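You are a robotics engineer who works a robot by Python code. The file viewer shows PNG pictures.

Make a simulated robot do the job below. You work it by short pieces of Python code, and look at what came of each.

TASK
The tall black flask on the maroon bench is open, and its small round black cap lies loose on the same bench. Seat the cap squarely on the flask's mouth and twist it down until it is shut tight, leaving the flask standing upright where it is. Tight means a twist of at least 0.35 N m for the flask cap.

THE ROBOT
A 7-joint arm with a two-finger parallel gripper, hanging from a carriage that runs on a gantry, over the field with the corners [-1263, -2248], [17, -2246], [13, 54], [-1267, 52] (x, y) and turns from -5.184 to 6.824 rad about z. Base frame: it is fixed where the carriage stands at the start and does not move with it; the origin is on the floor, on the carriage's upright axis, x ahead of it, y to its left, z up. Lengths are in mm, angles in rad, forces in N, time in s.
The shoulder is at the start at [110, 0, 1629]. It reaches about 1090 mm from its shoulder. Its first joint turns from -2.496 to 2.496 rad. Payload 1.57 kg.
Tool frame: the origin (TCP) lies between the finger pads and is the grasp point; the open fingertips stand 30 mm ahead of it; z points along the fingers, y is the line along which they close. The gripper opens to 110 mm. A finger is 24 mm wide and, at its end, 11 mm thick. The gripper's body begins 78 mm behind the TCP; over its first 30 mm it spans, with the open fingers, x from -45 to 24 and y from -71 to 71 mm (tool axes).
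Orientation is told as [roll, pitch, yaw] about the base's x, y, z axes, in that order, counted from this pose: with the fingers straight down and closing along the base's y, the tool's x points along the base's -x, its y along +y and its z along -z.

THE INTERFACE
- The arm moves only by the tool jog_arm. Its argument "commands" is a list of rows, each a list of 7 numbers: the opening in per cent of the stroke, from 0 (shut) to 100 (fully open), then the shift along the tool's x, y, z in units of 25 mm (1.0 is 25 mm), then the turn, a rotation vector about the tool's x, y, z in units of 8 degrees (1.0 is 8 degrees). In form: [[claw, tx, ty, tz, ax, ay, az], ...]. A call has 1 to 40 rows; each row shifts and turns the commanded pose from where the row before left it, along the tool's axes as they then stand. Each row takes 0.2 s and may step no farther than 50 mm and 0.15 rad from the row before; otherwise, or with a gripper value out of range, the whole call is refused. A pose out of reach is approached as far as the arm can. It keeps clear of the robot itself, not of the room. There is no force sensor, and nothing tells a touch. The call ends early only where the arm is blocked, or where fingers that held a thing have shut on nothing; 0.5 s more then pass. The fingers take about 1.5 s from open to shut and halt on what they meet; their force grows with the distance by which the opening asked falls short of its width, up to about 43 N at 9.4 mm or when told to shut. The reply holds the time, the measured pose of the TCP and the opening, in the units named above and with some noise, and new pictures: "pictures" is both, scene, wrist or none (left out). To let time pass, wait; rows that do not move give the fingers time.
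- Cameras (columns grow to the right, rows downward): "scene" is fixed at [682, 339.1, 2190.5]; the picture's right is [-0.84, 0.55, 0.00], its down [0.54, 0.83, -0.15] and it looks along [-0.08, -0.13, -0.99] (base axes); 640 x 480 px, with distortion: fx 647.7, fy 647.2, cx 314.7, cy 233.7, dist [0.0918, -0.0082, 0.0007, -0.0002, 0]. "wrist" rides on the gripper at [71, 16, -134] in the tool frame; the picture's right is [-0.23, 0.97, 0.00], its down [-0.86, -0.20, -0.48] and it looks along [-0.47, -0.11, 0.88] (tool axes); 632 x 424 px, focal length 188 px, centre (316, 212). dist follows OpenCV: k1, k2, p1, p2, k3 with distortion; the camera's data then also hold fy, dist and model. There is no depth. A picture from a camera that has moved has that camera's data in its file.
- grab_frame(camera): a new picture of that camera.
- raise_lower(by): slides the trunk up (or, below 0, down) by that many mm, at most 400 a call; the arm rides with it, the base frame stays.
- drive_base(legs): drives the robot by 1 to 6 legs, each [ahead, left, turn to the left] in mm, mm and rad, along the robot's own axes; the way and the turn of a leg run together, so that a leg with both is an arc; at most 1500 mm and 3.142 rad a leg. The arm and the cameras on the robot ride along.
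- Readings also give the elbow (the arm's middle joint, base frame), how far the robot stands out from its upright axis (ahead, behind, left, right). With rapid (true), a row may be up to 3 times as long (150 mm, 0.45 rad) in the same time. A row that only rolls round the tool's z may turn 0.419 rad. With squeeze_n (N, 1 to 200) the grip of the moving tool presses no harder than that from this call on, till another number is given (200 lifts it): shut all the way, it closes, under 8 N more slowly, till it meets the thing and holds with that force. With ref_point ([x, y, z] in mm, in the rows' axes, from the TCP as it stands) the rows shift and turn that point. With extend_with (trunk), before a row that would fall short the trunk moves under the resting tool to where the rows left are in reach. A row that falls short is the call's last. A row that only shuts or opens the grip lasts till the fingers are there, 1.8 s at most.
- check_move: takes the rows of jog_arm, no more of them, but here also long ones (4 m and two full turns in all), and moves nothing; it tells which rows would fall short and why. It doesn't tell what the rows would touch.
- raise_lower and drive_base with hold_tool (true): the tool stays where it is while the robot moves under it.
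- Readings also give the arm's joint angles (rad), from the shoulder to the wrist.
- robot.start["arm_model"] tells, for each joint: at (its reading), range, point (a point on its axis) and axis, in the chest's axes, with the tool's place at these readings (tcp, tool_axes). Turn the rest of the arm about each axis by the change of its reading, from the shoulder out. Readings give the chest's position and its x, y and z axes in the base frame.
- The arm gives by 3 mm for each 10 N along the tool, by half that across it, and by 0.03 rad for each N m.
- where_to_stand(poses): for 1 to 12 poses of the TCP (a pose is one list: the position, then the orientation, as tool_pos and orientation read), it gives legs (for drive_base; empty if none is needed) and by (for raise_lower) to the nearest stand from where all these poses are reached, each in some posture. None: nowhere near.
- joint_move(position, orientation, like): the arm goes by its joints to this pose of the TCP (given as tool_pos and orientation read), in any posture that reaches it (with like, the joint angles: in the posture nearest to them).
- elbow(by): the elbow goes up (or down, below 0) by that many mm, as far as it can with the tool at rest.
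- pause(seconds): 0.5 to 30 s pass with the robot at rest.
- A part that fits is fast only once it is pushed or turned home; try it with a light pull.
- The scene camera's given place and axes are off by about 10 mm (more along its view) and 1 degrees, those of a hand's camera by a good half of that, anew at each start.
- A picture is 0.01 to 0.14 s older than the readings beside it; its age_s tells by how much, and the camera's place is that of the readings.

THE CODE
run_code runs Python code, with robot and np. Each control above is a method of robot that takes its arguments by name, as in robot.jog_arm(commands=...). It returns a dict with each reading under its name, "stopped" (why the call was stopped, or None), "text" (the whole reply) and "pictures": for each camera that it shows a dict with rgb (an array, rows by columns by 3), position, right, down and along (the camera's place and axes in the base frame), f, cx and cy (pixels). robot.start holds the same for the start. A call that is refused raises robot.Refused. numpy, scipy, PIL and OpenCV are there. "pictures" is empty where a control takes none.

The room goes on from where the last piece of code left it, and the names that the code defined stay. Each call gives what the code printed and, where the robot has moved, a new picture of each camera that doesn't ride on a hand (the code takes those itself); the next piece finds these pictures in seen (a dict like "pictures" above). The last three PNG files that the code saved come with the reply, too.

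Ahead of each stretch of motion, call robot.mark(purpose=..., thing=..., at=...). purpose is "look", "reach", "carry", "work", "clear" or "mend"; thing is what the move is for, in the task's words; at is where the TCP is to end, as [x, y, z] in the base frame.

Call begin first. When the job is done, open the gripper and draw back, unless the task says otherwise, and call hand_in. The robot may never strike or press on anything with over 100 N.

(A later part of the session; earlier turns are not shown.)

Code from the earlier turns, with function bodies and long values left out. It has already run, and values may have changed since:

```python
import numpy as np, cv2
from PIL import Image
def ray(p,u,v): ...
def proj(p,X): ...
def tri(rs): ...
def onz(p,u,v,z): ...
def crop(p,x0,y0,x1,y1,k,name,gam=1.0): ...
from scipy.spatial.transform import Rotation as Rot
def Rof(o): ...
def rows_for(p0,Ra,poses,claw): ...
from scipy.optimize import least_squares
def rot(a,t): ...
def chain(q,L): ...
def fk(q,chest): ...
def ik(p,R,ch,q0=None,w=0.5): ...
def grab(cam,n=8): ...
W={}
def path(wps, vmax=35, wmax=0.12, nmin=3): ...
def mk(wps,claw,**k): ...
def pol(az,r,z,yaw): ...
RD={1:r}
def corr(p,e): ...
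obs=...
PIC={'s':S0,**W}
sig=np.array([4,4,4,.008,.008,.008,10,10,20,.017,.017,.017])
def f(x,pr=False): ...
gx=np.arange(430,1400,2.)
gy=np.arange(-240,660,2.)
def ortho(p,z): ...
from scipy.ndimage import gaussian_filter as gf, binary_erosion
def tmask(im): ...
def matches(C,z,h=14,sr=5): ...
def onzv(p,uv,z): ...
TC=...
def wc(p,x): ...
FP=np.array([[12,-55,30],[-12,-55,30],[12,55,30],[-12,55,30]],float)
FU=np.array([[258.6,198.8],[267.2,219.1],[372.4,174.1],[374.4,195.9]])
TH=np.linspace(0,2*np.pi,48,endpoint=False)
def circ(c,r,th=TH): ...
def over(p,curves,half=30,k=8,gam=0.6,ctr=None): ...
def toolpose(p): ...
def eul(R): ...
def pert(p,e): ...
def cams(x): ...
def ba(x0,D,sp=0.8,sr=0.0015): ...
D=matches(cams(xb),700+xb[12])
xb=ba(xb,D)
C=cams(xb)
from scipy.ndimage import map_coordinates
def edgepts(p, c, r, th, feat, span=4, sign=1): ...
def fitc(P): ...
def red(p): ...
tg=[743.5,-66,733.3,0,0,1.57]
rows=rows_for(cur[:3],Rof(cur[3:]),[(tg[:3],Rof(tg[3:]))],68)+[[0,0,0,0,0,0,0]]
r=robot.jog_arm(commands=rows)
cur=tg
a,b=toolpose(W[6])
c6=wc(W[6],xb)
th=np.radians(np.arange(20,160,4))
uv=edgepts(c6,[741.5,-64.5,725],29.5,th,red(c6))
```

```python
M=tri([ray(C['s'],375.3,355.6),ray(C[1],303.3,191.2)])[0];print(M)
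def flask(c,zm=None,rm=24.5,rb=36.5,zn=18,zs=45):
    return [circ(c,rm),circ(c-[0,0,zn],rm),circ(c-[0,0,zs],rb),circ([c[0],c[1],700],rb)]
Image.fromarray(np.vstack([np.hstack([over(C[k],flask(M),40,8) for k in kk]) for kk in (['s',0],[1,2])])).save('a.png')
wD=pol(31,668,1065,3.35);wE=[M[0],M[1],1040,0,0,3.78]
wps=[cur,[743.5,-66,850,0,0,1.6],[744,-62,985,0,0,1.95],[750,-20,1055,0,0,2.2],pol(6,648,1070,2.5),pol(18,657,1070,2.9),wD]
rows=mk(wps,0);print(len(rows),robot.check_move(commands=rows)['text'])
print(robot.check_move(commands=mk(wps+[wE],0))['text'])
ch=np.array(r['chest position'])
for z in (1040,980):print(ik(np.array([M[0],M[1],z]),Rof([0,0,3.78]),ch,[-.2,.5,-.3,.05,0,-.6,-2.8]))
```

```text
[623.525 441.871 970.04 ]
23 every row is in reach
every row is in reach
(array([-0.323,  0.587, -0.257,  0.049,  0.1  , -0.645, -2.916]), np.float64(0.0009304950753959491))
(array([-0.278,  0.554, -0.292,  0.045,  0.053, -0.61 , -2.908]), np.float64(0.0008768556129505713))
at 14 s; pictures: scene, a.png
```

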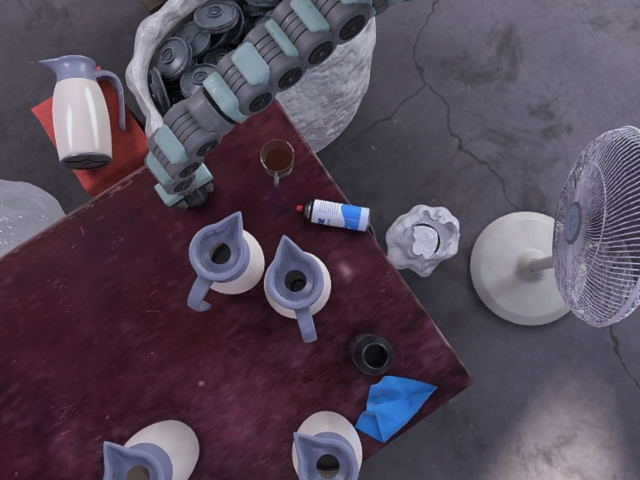

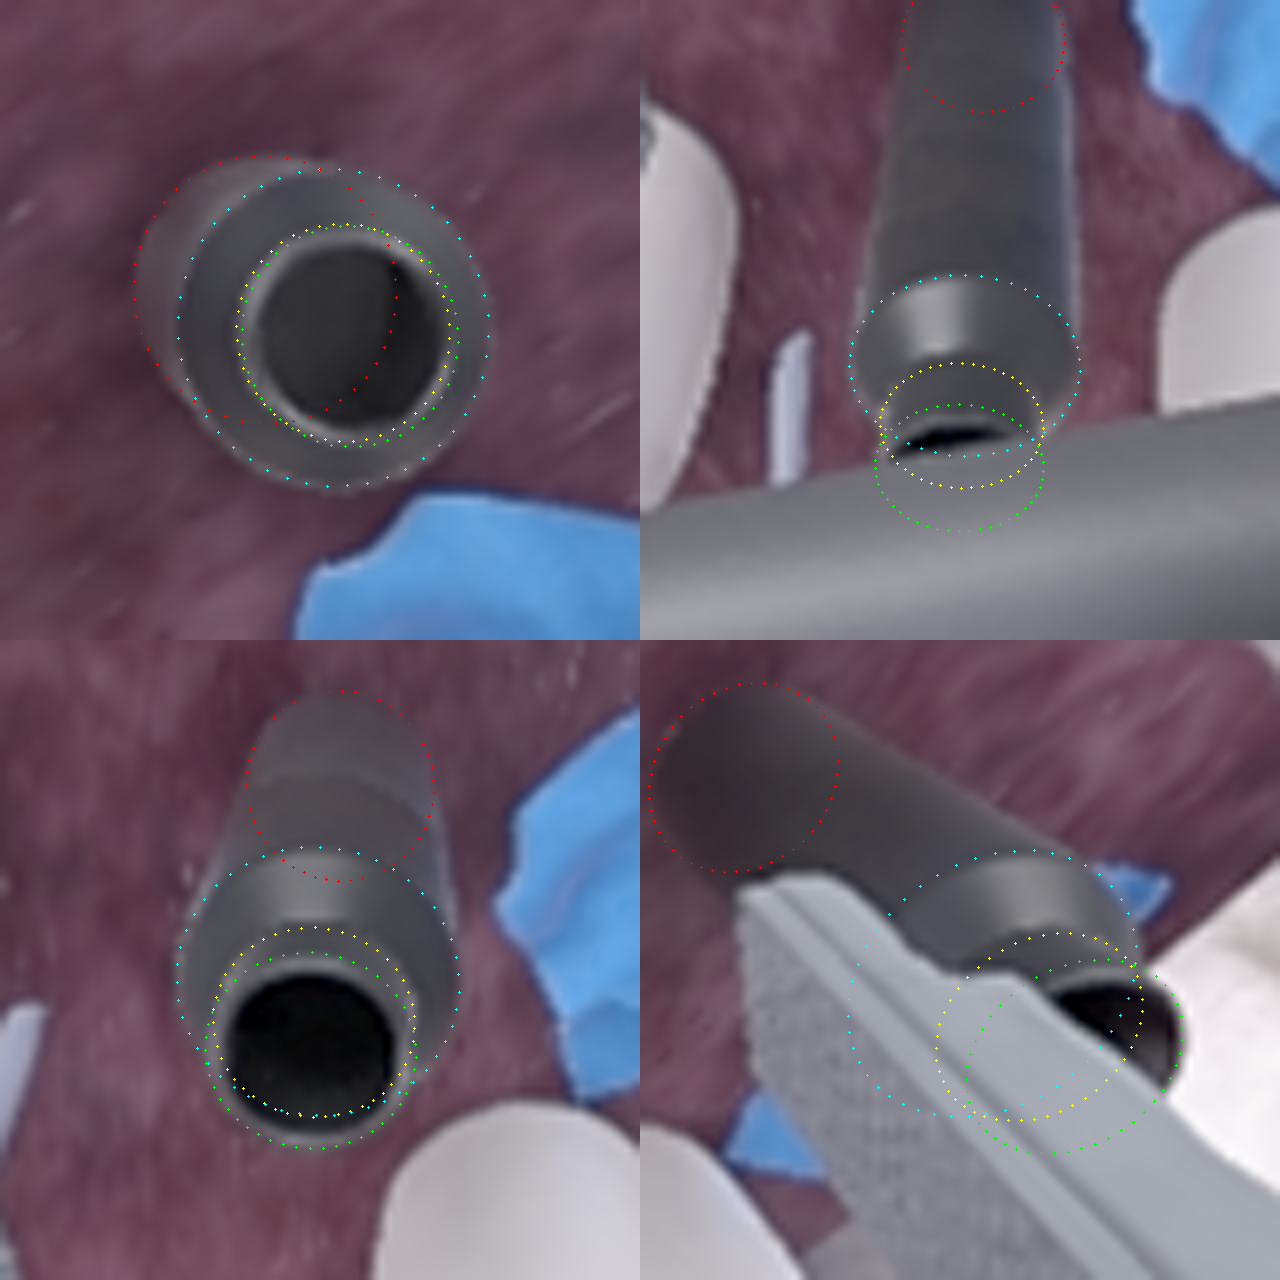

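```python
robot.mark(purpose='carry',thing='flask cap',at=[624,442,990])
r=robot.jog_arm(commands=rows);cur=wD;print(r['text'])
W[7]=grab('wrist');RD[7]=r
a,b=toolpose(W[7]);print(a,eul(b),cur)
crop(W[7],0,0,632,424,2,'wrist.png',0.8)
Image.fromarray(over(wc(W[7],xb),flask(M),60,8)).save('a.png')
```

```text
time_s: 19.1
tool_pos: [681.3, 345.0, 1066.4]
orientation: [0.005, -0.001, -2.934]
finger_gap: 56.8
joint angles: [-0.086, 0.627, -0.3, 0.019, 0.178, -0.634, -2.628]
elbow: [519.1, 203.7, 1331.3]
joints allow a turn about the tool's z of: [5.585, -0.349]
trunk travel left (down, up): [-232.0, 363.0]
robot x, y, heading: [3.7, 1.7, -0.0]
stands out: [778.0, 140.0, 413.0, 100.0]
chest position: [-0.2, -2.1, 1293.2]
chest axes: [[1.0, -0.0001, 0.0], [0.0001, 1.0, 0.0001], [0.0, -0.0001, 1.0]]
[ 682.025  344.904 1066.4  ] [ 0.003  0.001 -2.931] [np.float64(682.5877568690111), np.float64(344.0454340399162), 1065, 0, 0, 3.35]
at 19 s; pictures: scene, wrist.png, a.png
```

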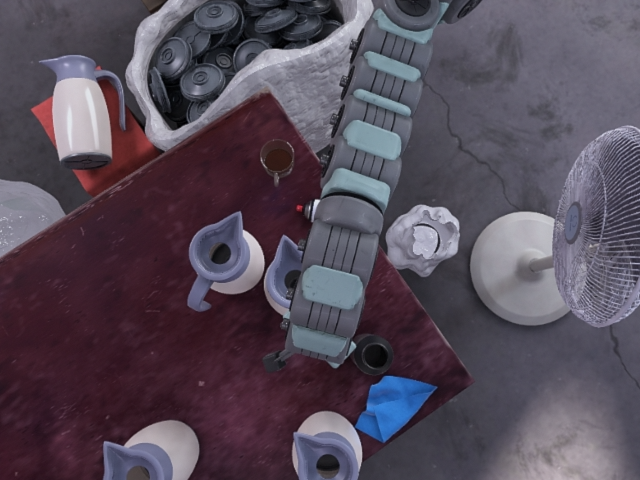

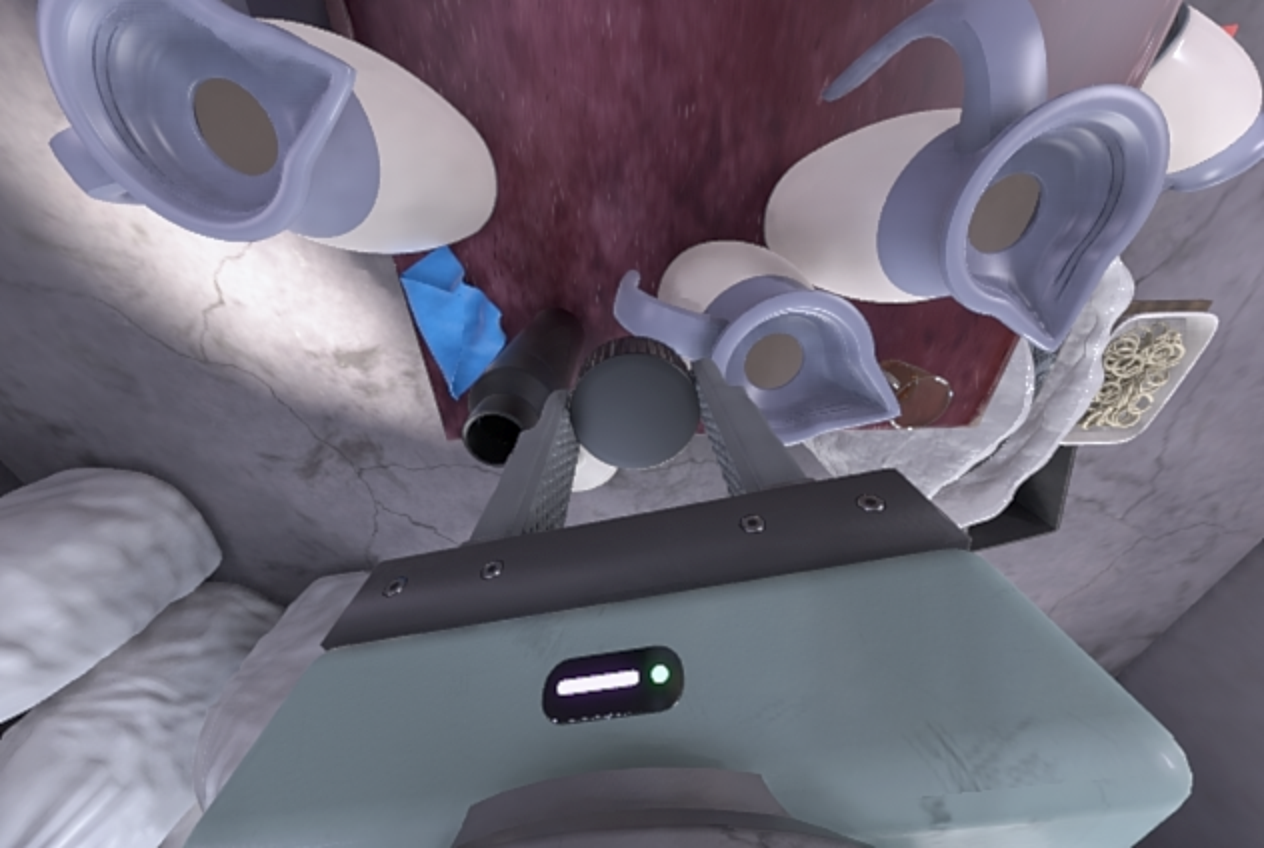

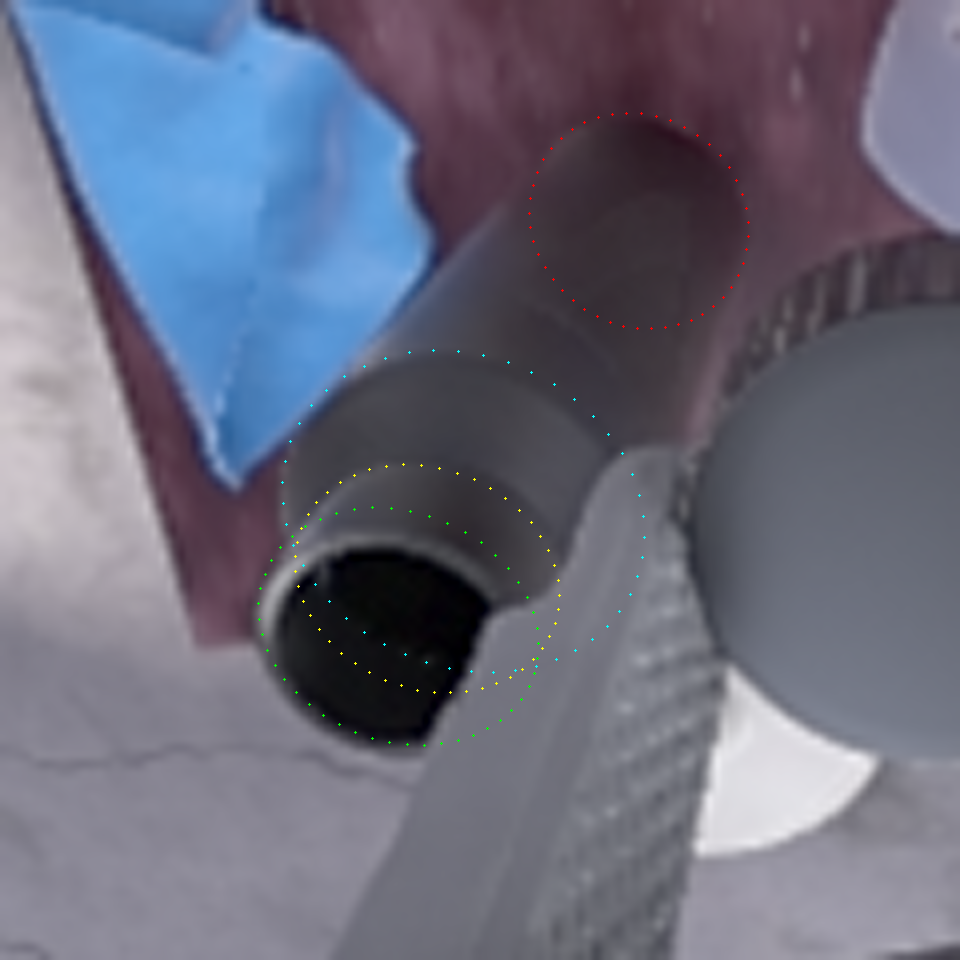

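```python
PIC[7]=W[7]
obs.pop('cap',None);obs['spout1'][7]=(525,174.5);obs['spout2'][7]=(450,209);obs['corner'][7]=(223,220)
D=matches(cams(xb),700+xb[12]);print({k:len(v) for k,v in D.items() if 7 in k});xb=ba(xb,D);C=cams(xb)
def gray(p): return p['rgbf'].mean(2)
M=np.array([623.5,442,975.]);ri=20.5
for it in range(3):
    E={}
    for k in ['s',0,1,2,7]:
        th=np.radians(np.arange(0,360,6));uv0=proj(C[k],circ(M,ri-3,th));uv1=proj(C[k],circ(M,ri+4,th));g=gray(C[k])
        vi=map_coordinates(g,[uv0[:,1],uv0[:,0]],order=1)
        ok=vi<(35 if k=='s' else 22)
        if ok.sum()>2:E[k]=edgepts(C[k],M,ri,th[ok],g,span=3)
    def f(x): return np.concatenate([np.linalg.norm(onzv(C[k],uv,x[2])[:,:2]-x[:2],axis=1)-x[3] for k,uv in E.items()])
    rr=least_squares(f,np.r_[M,ri],loss='cauchy',f_scale=0.4);M=rr.x[:3];ri=rr.x[3];print(rr.x,np.median(np.abs(rr.fun)),{k:len(v) for k,v in E.items()})
for k in E:print(k,fitc(onzv(C[k],E[k],M[2])))
Image.fromarray(np.vstack([np.hstack([over(C[k],flask(M,rm=23.5,zn=22,zs=50)+[circ(M,ri)],32,10,ctr=proj(C[k],M-[0,0,25])[0]) for k in kk]) for kk in (['s',7],[1,2])])).save('a.png')
```

```text
{('s', 7): 54, (1, 7): 11, (2, 7): 31, (3, 7): 3, (4, 7): 1}
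rms 0.1852006809040525 
x [-2.789 -0.917 -5.005 -0.001  0.01   0.005  2.493 -3.249 19.921 -0.015 -0.002  0.018 -0.885  0.001 -0.001 -0.047] 
sd [0.288 0.287 0.702 0.001 0.001 0.001 2.045 2.357 1.741 0.002 0.001 0.001 0.763 0.002 0.12  0.176] 
fing [ 0.217  0.009  0.186  0.269 -0.121 -0.755  0.007  0.788]
[[-0.415  0.408  0.215  0.     0.     0.   ]
 [ 0.04  -0.403 -0.291 -0.     0.001  0.   ]
 [-0.116 -0.598 -0.448  0.001 -0.     0.002]
 [ 0.739 -0.246  0.015  0.001  0.001 -0.   ]
 [-0.314  0.616  0.935 -0.001 -0.001 -0.001]
 [-0.174 -0.157  0.334 -0.001 -0.001 -0.   ]
 [ 0.267  0.392 -0.732 -0.     0.001 -0.002]]
[622.646 441.878 974.181  20.801] 0.3580881872844266 {'s': 60, 0: 13, 1: 56, 2: 16, 7: 44}
[622.621 441.865 974.154  20.779] 0.3512629513276675 {'s': 60, 0: 15, 1: 60, 2: 18, 7: 43}
[622.628 441.861 974.106  20.782] 0.38848198677591483 {'s': 60, 0: 15, 1: 60, 2: 18, 7: 43}
s (array([622.846, 441.385,  21.079]), np.float64(0.29418536765635217))
0 (array([627.438, 441.851,  24.567]), np.float64(0.14685237694019548))
1 (array([622.246, 441.845,  20.495]), np.float64(0.16933831152080536))
2 (array([620.708, 442.804,  20.674]), np.float64(0.4153645992195987))
7 (array([621.596, 442.427,  21.827]), np.float64(0.2686444994057666))
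at 19 s; pictures: a.png
```

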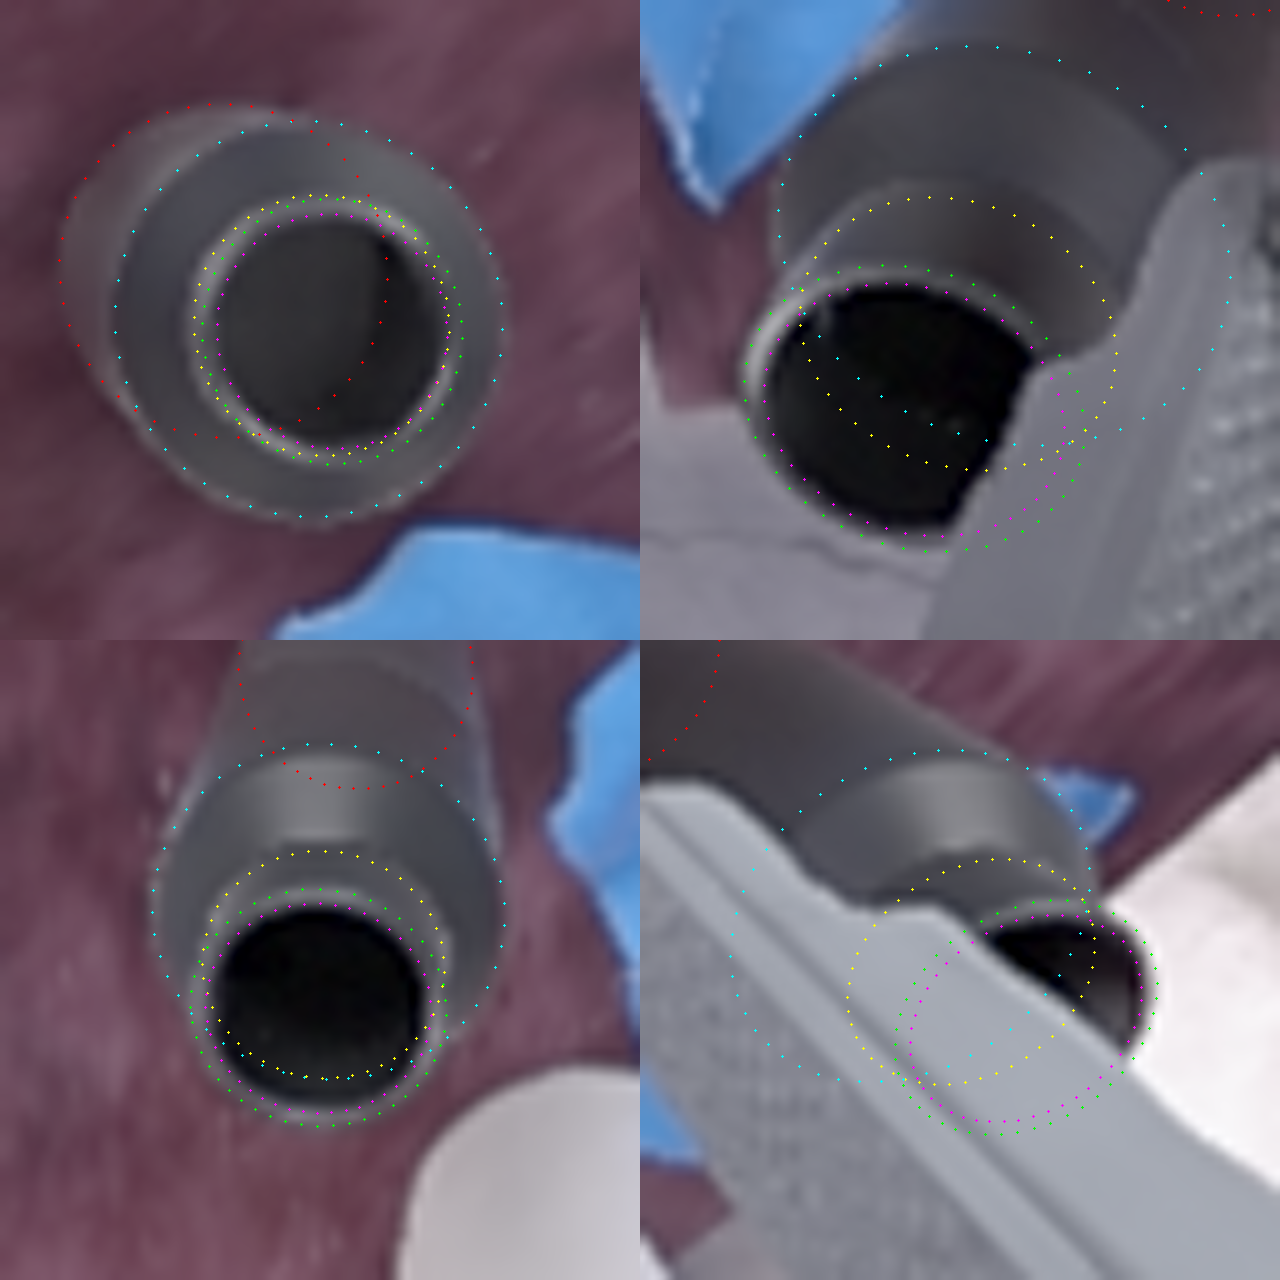

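```python
wE=[623.3,441.5,1020,0,0,3.8]
rows=mk([cur,[640,416,1052,0,0,3.68],wE],0,vmax=28)
print(robot.check_move(commands=rows)['text'])
r=robot.jog_arm(commands=rows);cur=wE;print(r['text'])
W[8]=grab('wrist');RD[8]=r;PIC[8]=W[8]
a,b=toolpose(W[8]);print(a,eul(b),cur)
crop(W[8],0,0,632,424,2,'wrist.png',0.8)
D=matches(cams(xb),700+xb[12]);print({k:len(v) for k,v in D.items() if 8 in k});xb=ba(xb,D);C=cams(xb)
a,b=toolpose(pert(W[8],xb[-6:]));print(a,eul(b))
Image.fromarray(over(C[8],flask(M,rm=24,zn=24,zs=49)+[circ(a-[0,0,33],28.6)],60,8,ctr=(316,175))).save('a.png')
```

```text
every row is in reach
time_s: 21.0
tool_pos: [621.3, 442.2, 1020.3]
orientation: [-0.002, 0.003, -2.488]
finger_gap: 56.8
joint angles: [-0.271, 0.599, -0.295, 0.016, 0.127, -0.606, -2.918]
elbow: [480.7, 270.8, 1297.3]
joints allow a turn about the tool's z of: [5.934, 0.0]
trunk travel left (down, up): [-232.0, 363.0]
robot x, y, heading: [3.7, 1.7, -0.0]
stands out: [711.0, 140.0, 509.0, 100.0]
chest position: [-0.3, -2.1, 1293.2]
chest axes: [[1.0, 0.0001, -0.0001], [-0.0001, 1.0, 0.0001], [0.0001, -0.0001, 1.0]]
[ 621.924  442.176 1019.81 ] [-0.     0.006 -2.487] [623.3, 441.5, 1020, 0, 0, 3.8]
{('s', 8): 49, (1, 8): 6, (2, 8): 25, (3, 8): 2, (7, 8): 46}
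rms 0.17992578382454463 
x [-2.786 -0.934 -4.992 -0.001  0.01   0.005  2.368 -3.25  19.783 -0.015 -0.002  0.018 -0.89   0.001  0.003 -0.056] 
sd [0.281 0.286 0.692 0.001 0.001 0.001 1.939 2.288 1.648 0.002 0.001 0.001 0.736 0.001 0.115 0.172] 
fing [ 0.198  0.008  0.167  0.269 -0.132 -0.754 -0.005  0.789]
[[-0.454  0.424  0.209  0.001  0.001 -0.   ]
 [ 0.042 -0.331 -0.237 -0.     0.001  0.   ]
 [-0.131 -0.607 -0.39   0.001 -0.     0.002]
 [ 0.716 -0.236  0.011  0.001  0.001 -0.   ]
 [-0.321  0.621  0.962 -0.001 -0.001 -0.001]
 [-0.179 -0.145  0.35  -0.001 -0.001 -0.   ]
 [ 0.35   0.565 -0.808 -0.001  0.001 -0.002]
 [ 0.005 -0.278 -0.07  -0.     0.     0.   ]]
[ 621.928  441.898 1019.741] [-0.     0.005 -2.486]
at 21 s; pictures: scene, wrist.png, a.png
```

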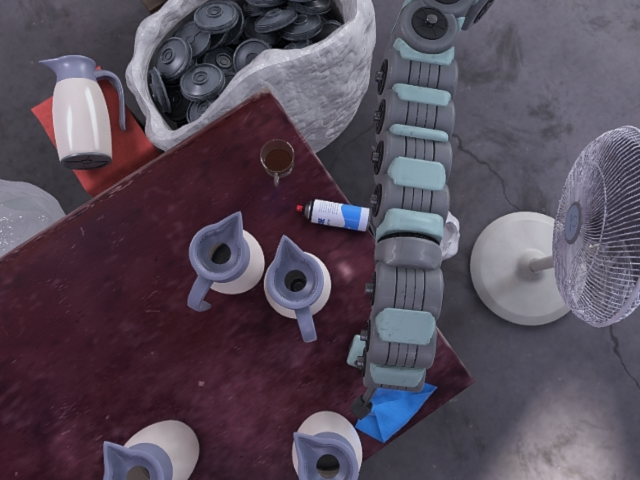

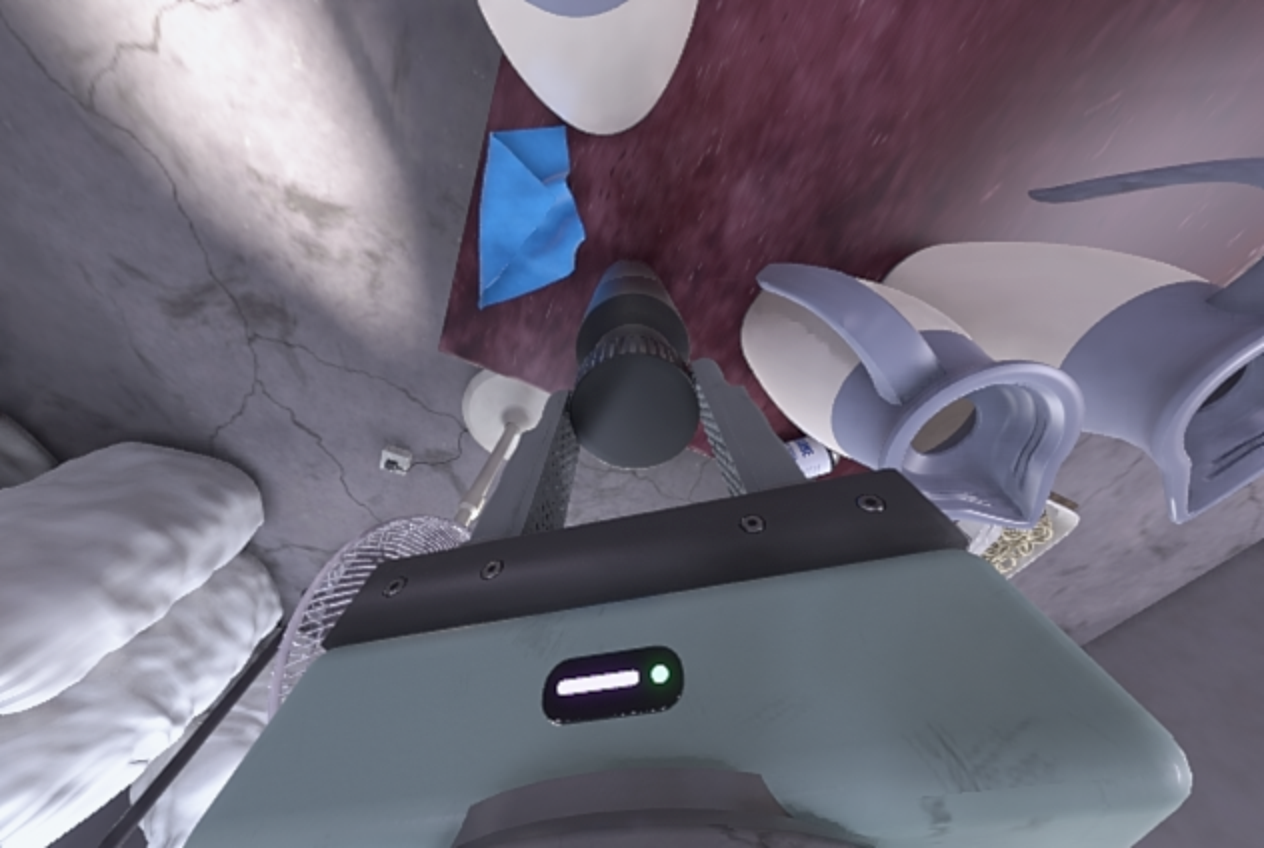

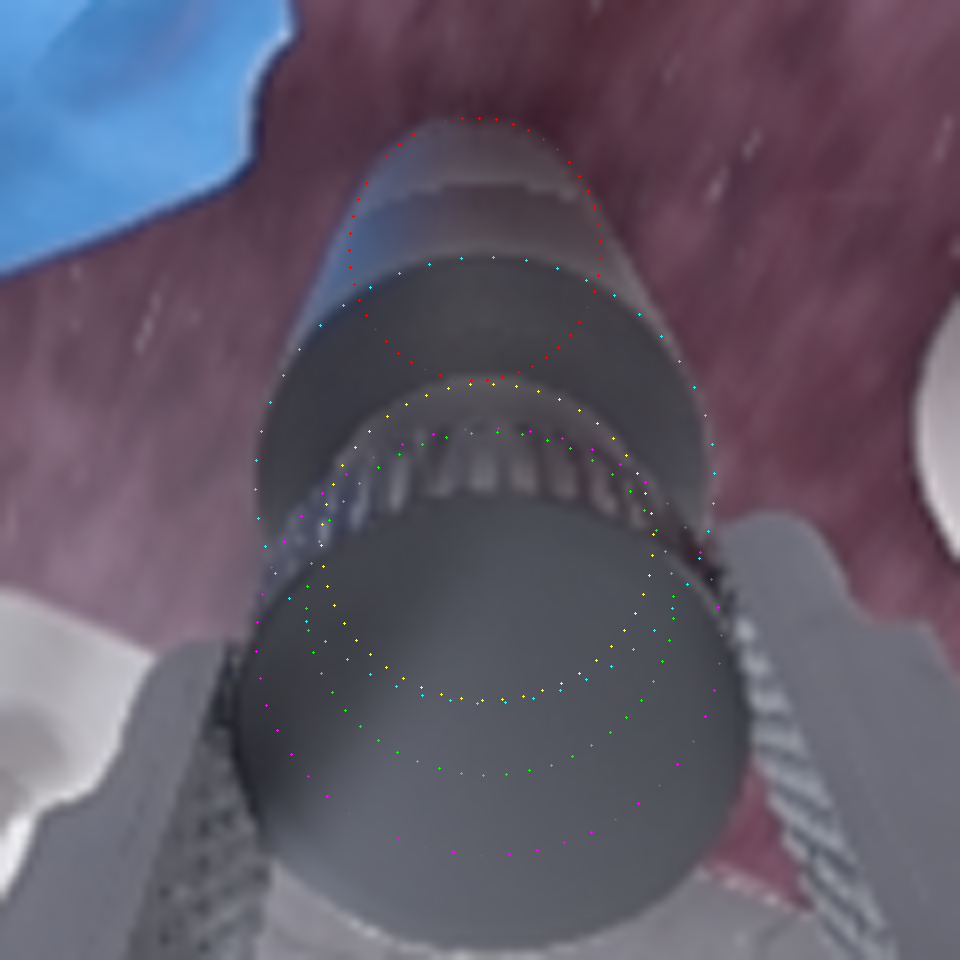

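```python
LOG=[]
def go(tg,claw=0,n=None,show=True,**k):
    global cur,r
    if n: 
        P=np.linspace(cur,tg,n+1)[1:];rows=rows_for(cur[:3],Rof(cur[3:]),[(p[:3],Rof(p[3:])) for p in P],claw)
    else: rows=mk([cur,tg],claw,**k)
    r=robot.jog_arm(commands=rows);cur=list(tg);return look(show)
def look(show=True):
    w=grab('wrist');a,b=toolpose(w);e=eul(b);de=(e-np.array(cur[3:])+np.pi)%(2*np.pi)-np.pi
    LOG.append((list(cur),r,w))
    print(len(LOG)-1,'cmd',np.array(cur),'cam',a,'d',a-cur[:3],de*1000,'| read',np.array(r['tool_pos'])-cur[:3],r['orientation'],'gap',r['finger_gap'],r['joint angles'],r['stopped'])
    if show: Image.fromarray(over(wc(w,xb),flask(M,rm=24,zn=24,zs=49)[1:]+[circ(a-[0,0,33],28.6),circ(a-[0,0,8],28.3)],60,8,ctr=(316,180))).save('a.png')
    return w
w=go([624.2,441.4,992,0,0,3.8],vmax=5)
```

```text
0 cmd [624.2 441.4 992.    0.    0.    3.8] cam [623.116 442.724 991.253] d [-1.084  1.324 -0.747] [-1.292  5.197 -3.265] | read [-0.4  1.1 -0.3] [-0.002, 0.005, -2.488] gap 56.8 [-0.271, 0.586, -0.297, 0.007, 0.106, -0.583, -2.92] None
at 23 s; pictures: scene, a.png
```

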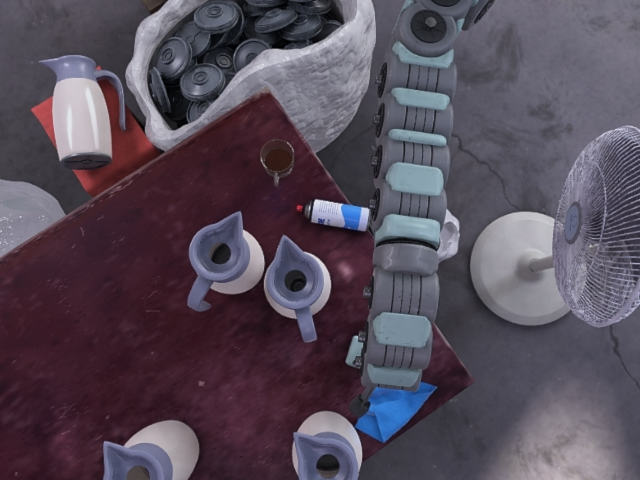

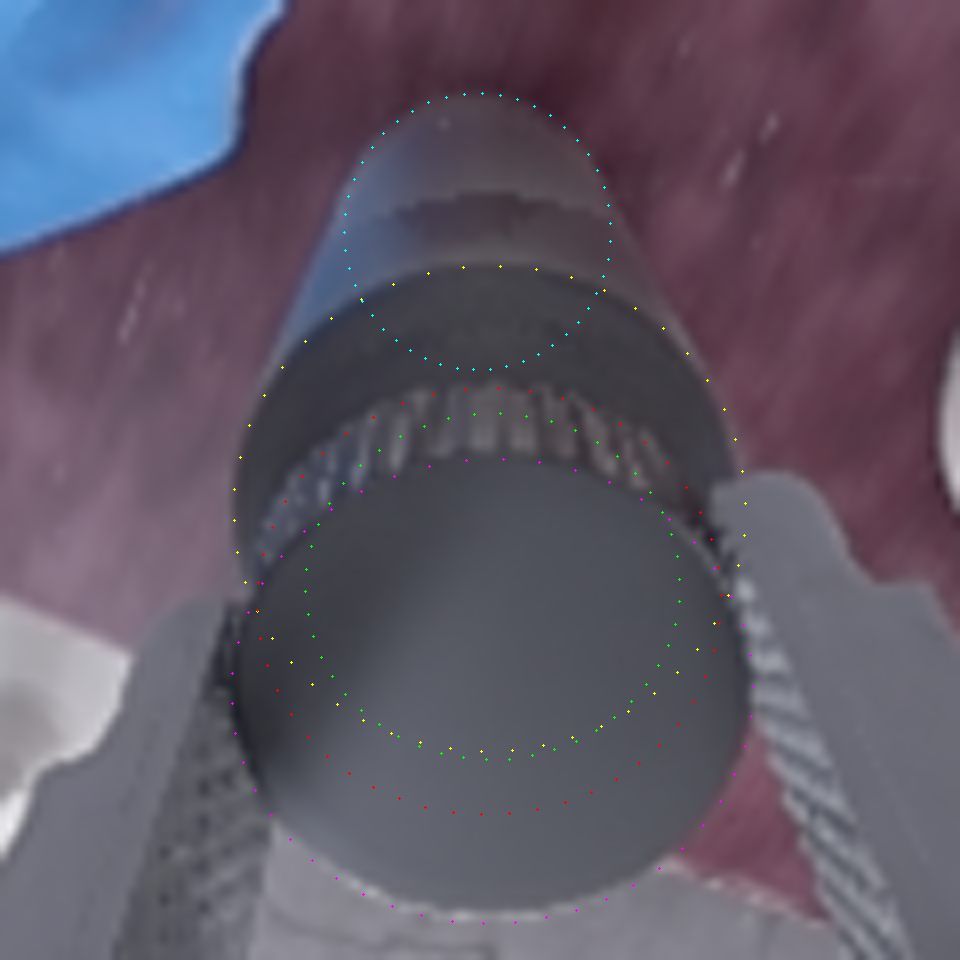

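```python
w=go([623.9,440.9,983,0,0,3.8],n=4)
```

```text
1 cmd [623.9 440.9 983.    0.    0.    3.8] cam [623.405 442.223 989.823] d [-0.495  1.323  6.823] [-2.228  0.19  -3.386] | read [0.9 1.6 9. ] [-0.004, 0.001, -2.487] gap 56.8 [-0.276, 0.585, -0.291, 0.007, 0.105, -0.583, -2.925] None
at 24 s; pictures: scene, a.png
```

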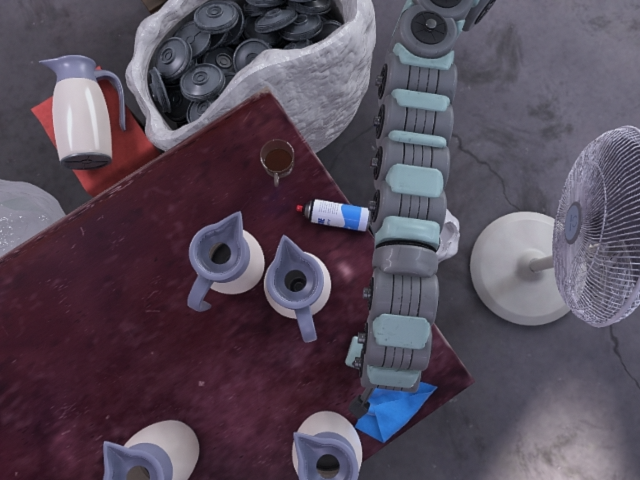

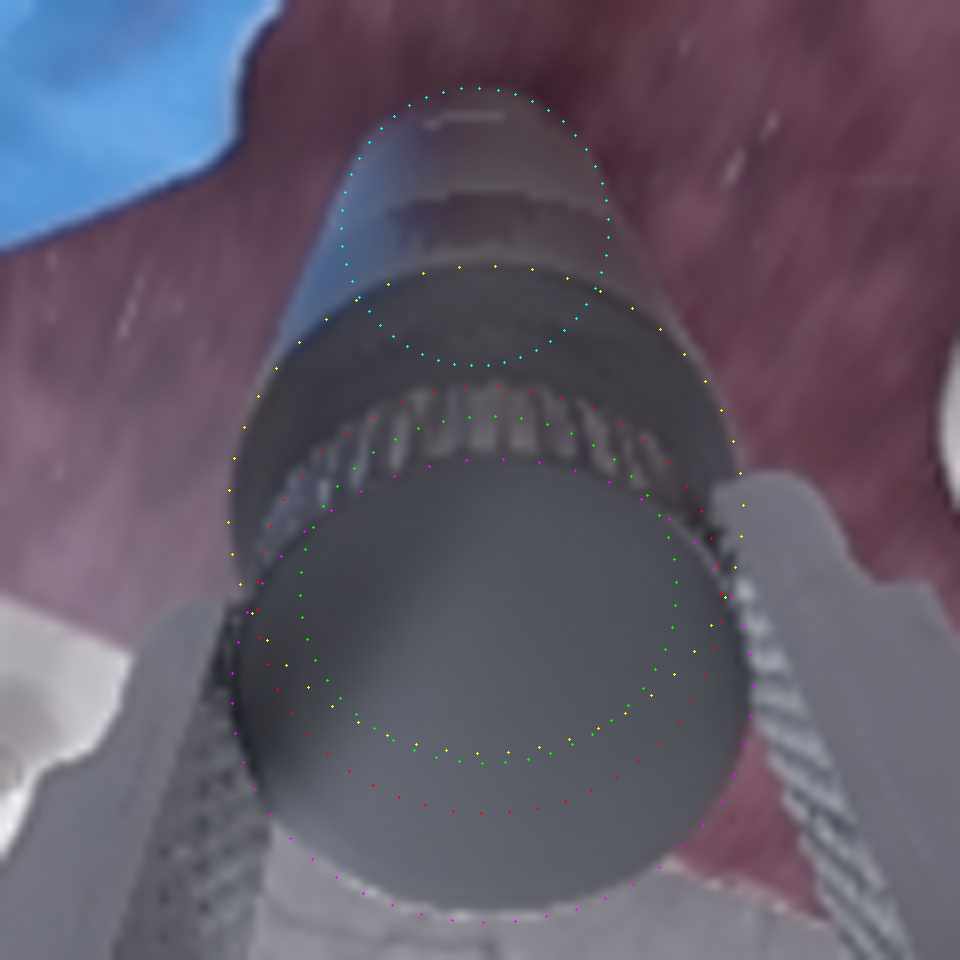

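```python
def unwrap(w,c=None):
    p=wc(w,xb);c=M if c is None else c
    th=np.radians(np.arange(0,360,0.5));s_=np.linspace(0,1,50)
    rr=np.r_[25+11.5*s_,np.full(70,36.7)];zz=np.r_[949-24*s_,np.linspace(925,700,70)]
    X=np.stack([c[0]+rr[:,None]*np.cos(th),c[1]+rr[:,None]*np.sin(th),zz[:,None]+0*th],2)
    uv=proj(p,X.reshape(-1,3)).reshape(*X.shape[:2],2).astype(np.float32)
    return cv2.remap(gray(w).astype(np.float32),uv[...,0],uv[...,1],cv2.INTER_CUBIC)
def enh(w):
    g=gray(w)[122:200,275:360];g=cv2.resize(g,None,fx=8,fy=8,interpolation=cv2.INTER_CUBIC)
    return np.clip(128+(g-gf(g,14))*25,0,255).astype(np.uint8)
H=[grab('wrist',40)]
robot.mark(purpose='work',thing='flask cap',at=[623,442,986])
w=go([623.6,440.9,982.5,0,0,3.8-1.9],wmax=0.25)
H.append(grab('wrist',40))
Image.fromarray(np.hstack([enh(h) for h in H])).save('b.png')
```

```text
2 cmd [623.6 440.9 982.5   0.    0.    1.9] cam [624.481 440.724 988.127] d [ 0.881 -0.176  5.627] [-1.341 -0.068  2.123] | read [1.4 1.3 7.3] [-0.001, 0.0, 1.901] gap 56.8 [-0.278, 0.576, -0.29, 0.019, 0.086, -0.593, -1.031] None
at 27 s; pictures: scene, a.png, b.png
```

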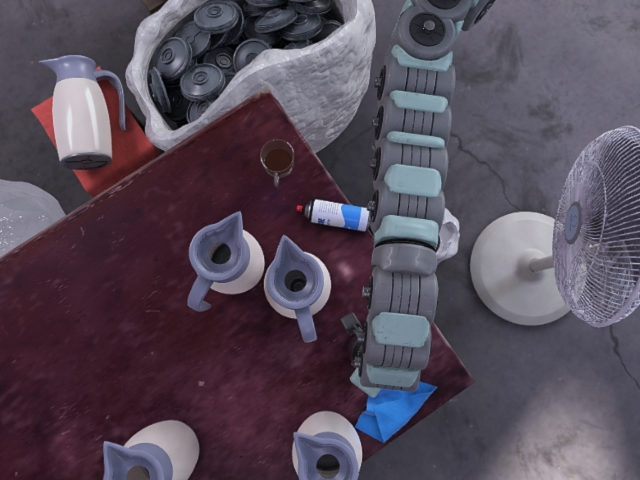

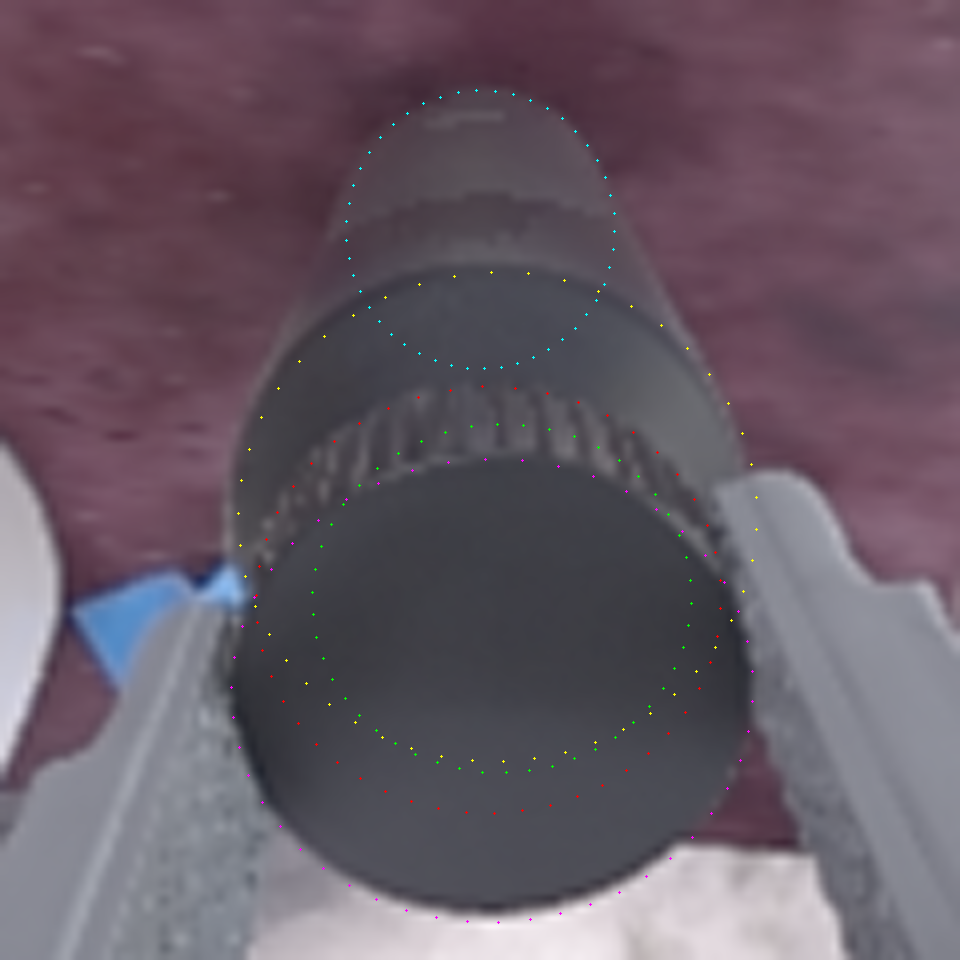

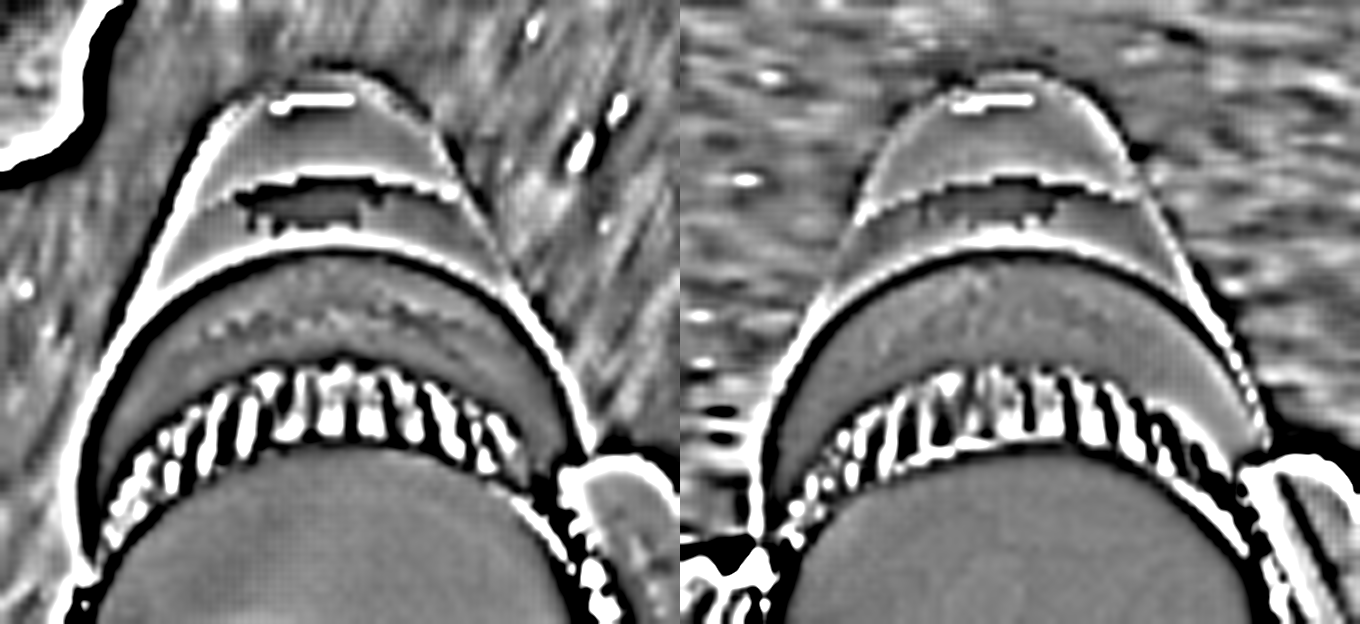

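```python
CF=cams(xb);ZT=700+xb[12]
def feats(c):
    O=ortho(c,ZT);g=np.log(np.clip(O.sum(2),10,None));return (gf(g,0.9)-gf(g,4)).astype(np.float32),binary_erosion(tmask(O),iterations=3)
REF={k:feats(CF[k]) for k in ['s',1,2,7,8]}
def finepose(w,h=11,sr=4):
    e=np.zeros(6);sg=np.array([1,1,1,.002,.002,.002])
    for it in range(2):
        c=wc(pert(w,e),xb);G,Mk=feats(c);U=[];X=[]
        for k,(Gr,Mr) in REF.items():
            m=Mk&Mr
            for y in range(h+sr,len(gy)-h-sr,8):
                for x in range(h+sr,len(gx)-h-sr,8):
                    if not m[y,x] or m[y-h:y+h+1,x-h:x+h+1].mean()<0.98:continue
                    cc=cv2.matchTemplate(G[y-h-sr:y+h+sr+1,x-h-sr:x+h+sr+1],Gr[y-h:y+h+1,x-h:x+h+1],cv2.TM_CCOEFF_NORMED)
                    j,i=np.unravel_index(cc.argmax(),cc.shape)
                    if cc.max()<0.7 or min(j,i)==0 or max(j,i)==2*sr:continue
                    dx=i-sr+0.5*(cc[j,i-1]-cc[j,i+1])/(cc[j,i-1]-2*cc[j,i]+cc[j,i+1]);dy=j-sr+0.5*(cc[j-1,i]-cc[j+1,i])/(cc[j-1,i]-2*cc[j,i]+cc[j+1,i])
                    X.append([gx[x],gy[y]]);U.append(proj(c,[gx[x]+2*dx,gy[y]+2*dy,ZT])[0])
        U=np.array(U);X=np.array(X)
        rr=least_squares(lambda e:np.r_[(onzv(wc(pert(w,e),xb),U,ZT)[:,:2]-X).ravel()/0.4,e/sg],e,x_scale=sg,loss='soft_l1');e=rr.x
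    a,b=toolpose(pert(w,e));return a,eul(b),len(U),pert(w,e)
def rep(i):
    cm,rd,w=LOG[i];a,e,n,pw=finepose(w);de=(e-np.array(cm[3:])+np.pi)%(2*np.pi)-np.pi
    print(i,'turn %.2f'%(3.8-cm[5]),'pos',a,'d',a-cm[:3],'dang mrad',de*1000,n);return pw
PW=[rep(i) for i in range(len(LOG))]
Image.fromarray(np.hstack([over(wc(p,xb),flask(M,rm=24,zn=24,zs=49,rb=37)[2:],50,7,ctr=(316,175)) for p in PW[0::2]])).save('a.png')
```

```text
0 turn 0.00 pos [623.498 442.689 991.053] d [-0.702  1.289 -0.947] dang mrad [-0.528  7.322 -3.012] 625
1 turn 0.00 pos [624.375 442.566 989.399] d [0.475 1.666 6.399] dang mrad [-2.663  2.842 -3.431] 612
2 turn 1.90 pos [625.851 440.28  988.33 ] d [ 2.251 -0.62   5.83 ] dang mrad [-1.528  0.295  2.591] 903
at 27 s; pictures: a.png
```

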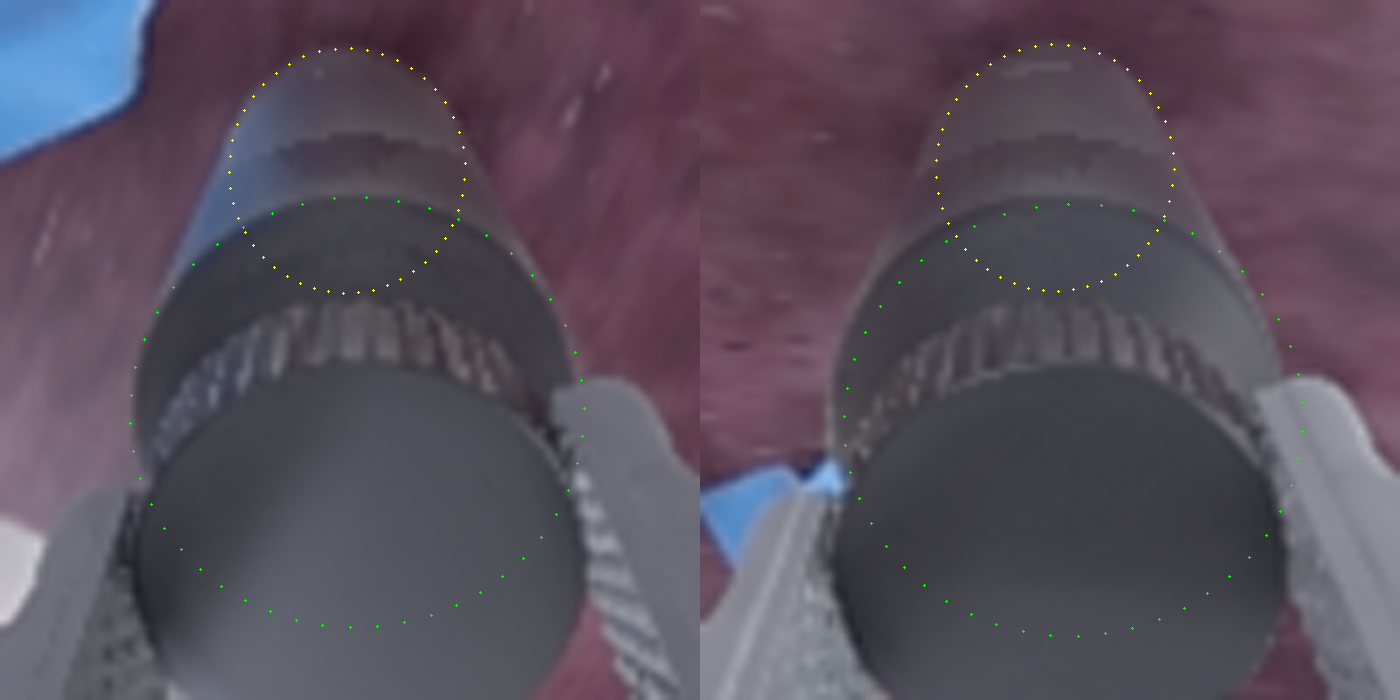

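```python
def capfit(w):
    p=wc(dict(TC,rgbf=w['rgbf']),xb);th=np.radians(np.arange(130,232,3))
    g=w['rgbf'];F=np.linalg.norm(g-g[222:228,312:324].mean((0,1)),axis=2)
    uv=edgepts(p,[0,0,8],28,th,F,span=3);P=onzv(p,uv,8);return np.median(np.linalg.norm(P[:,:2],axis=1))
print([capfit(w) for w in [W[6],W[7],W[8]]+[l[2] for l in LOG]])
def topview(p,z,c=None,half=60,k=5,gam=0.6,rr=37):
    c=M if c is None else c
    a=(np.arange(2*half*k)+.5)/k-half;X,Y=np.meshgrid(c[0]+a,c[1]-a)
    uv=proj(p,np.stack([X.ravel(),Y.ravel(),0*X.ravel()+z],1)).reshape(*X.shape,2).astype(np.float32)
    im=cv2.remap(p['rgbf'].astype(np.float32),uv[...,0],uv[...,1],cv2.INTER_CUBIC);im=(np.clip(im/130,0,1)**gam*255).astype(np.uint8)
    for t in TH:cv2.circle(im,(int((half+rr*np.cos(t))*k),int((half+rr*np.sin(t))*k)),1,(0,255,0),-1)
    return im
Image.fromarray(np.vstack([np.hstack([topview(p,z,k=3) for p in [CF[1],CF[8]]+[wc(p,xb) for p in PW]]) for z in (702,925)])).save('a.png')
```

```text
[np.float64(28.099999999999994), np.float64(27.29999999999999), np.float64(27.199999999999974), np.float64(27.19999999999999), np.float64(27.19999999999999), np.float64(27.699999999999978)]
at 27 s; pictures: a.png
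```

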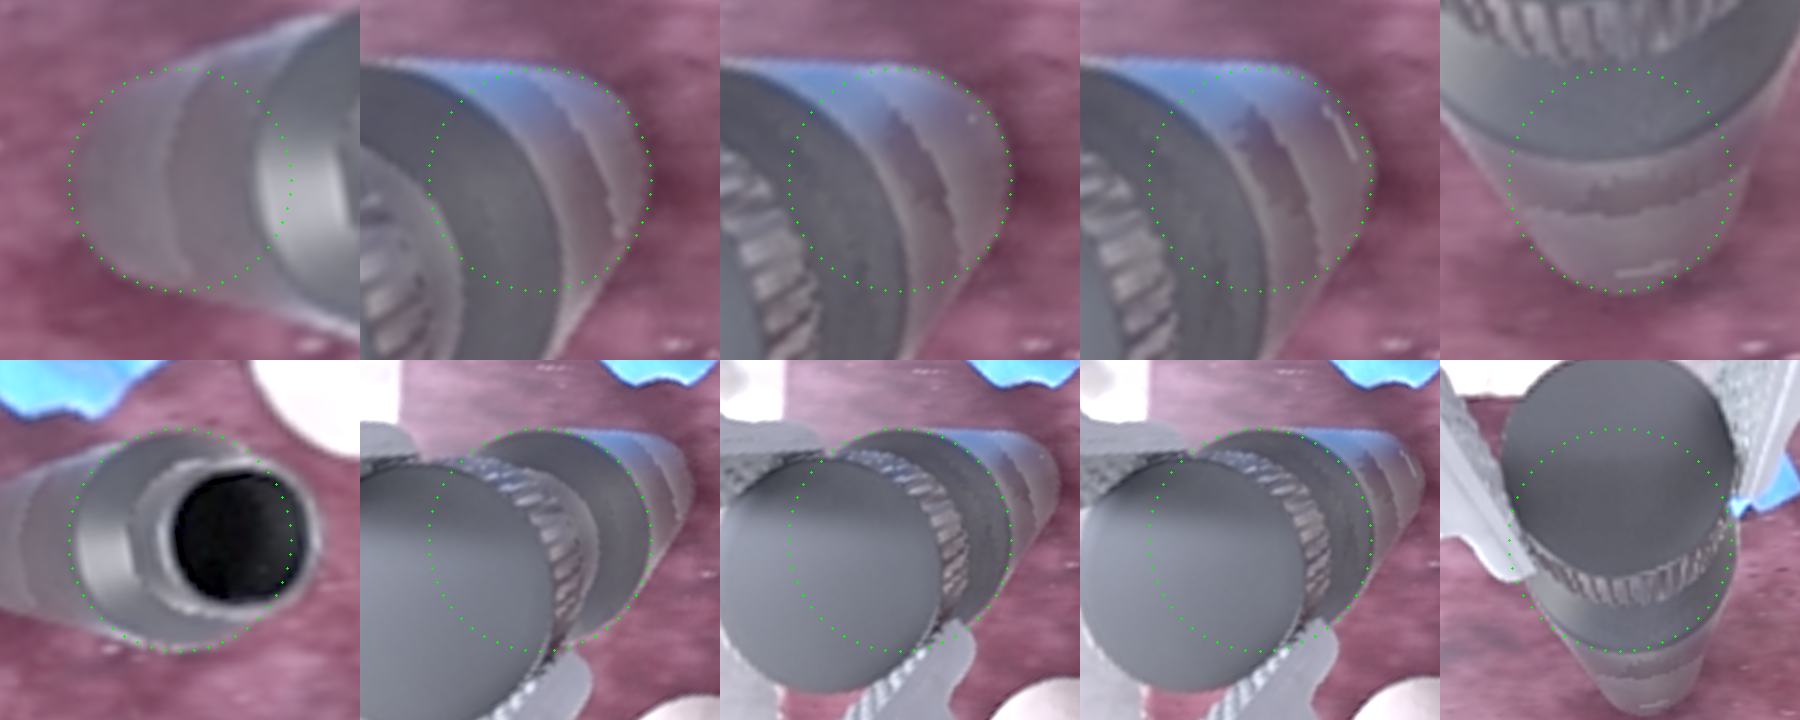

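```python
w=go([623.0,441.0,980.5,0,0,3.8-3.6],wmax=0.25)
PW.append(rep(len(LOG)-1));print(capfit(w))
def tv(): Image.fromarray(np.vstack([np.hstack([topview(wc(p,xb),z,k=3) for p in PW[-4:]]) for z in (702,925)])).save('b.png')
tv()
```

```text
3 cmd [623.  441.  980.5   0.    0.    0.2] cam [623.629 442.72  987.209] d [0.629 1.72  6.709] [-7.543  1.668  3.545] | read [1.6 1.  7.5] [-0.006, 0.0, 0.202] gap 56.8 [-0.295, 0.588, -0.283, 0.005, 0.101, -0.586, 0.667] None
3 turn 3.60 pos [623.743 442.232 987.099] d [0.743 1.232 6.599] dang mrad [-7.67  -0.14   3.339] 375
27.80000000000001
at 29 s; pictures: scene, a.png, b.png
```

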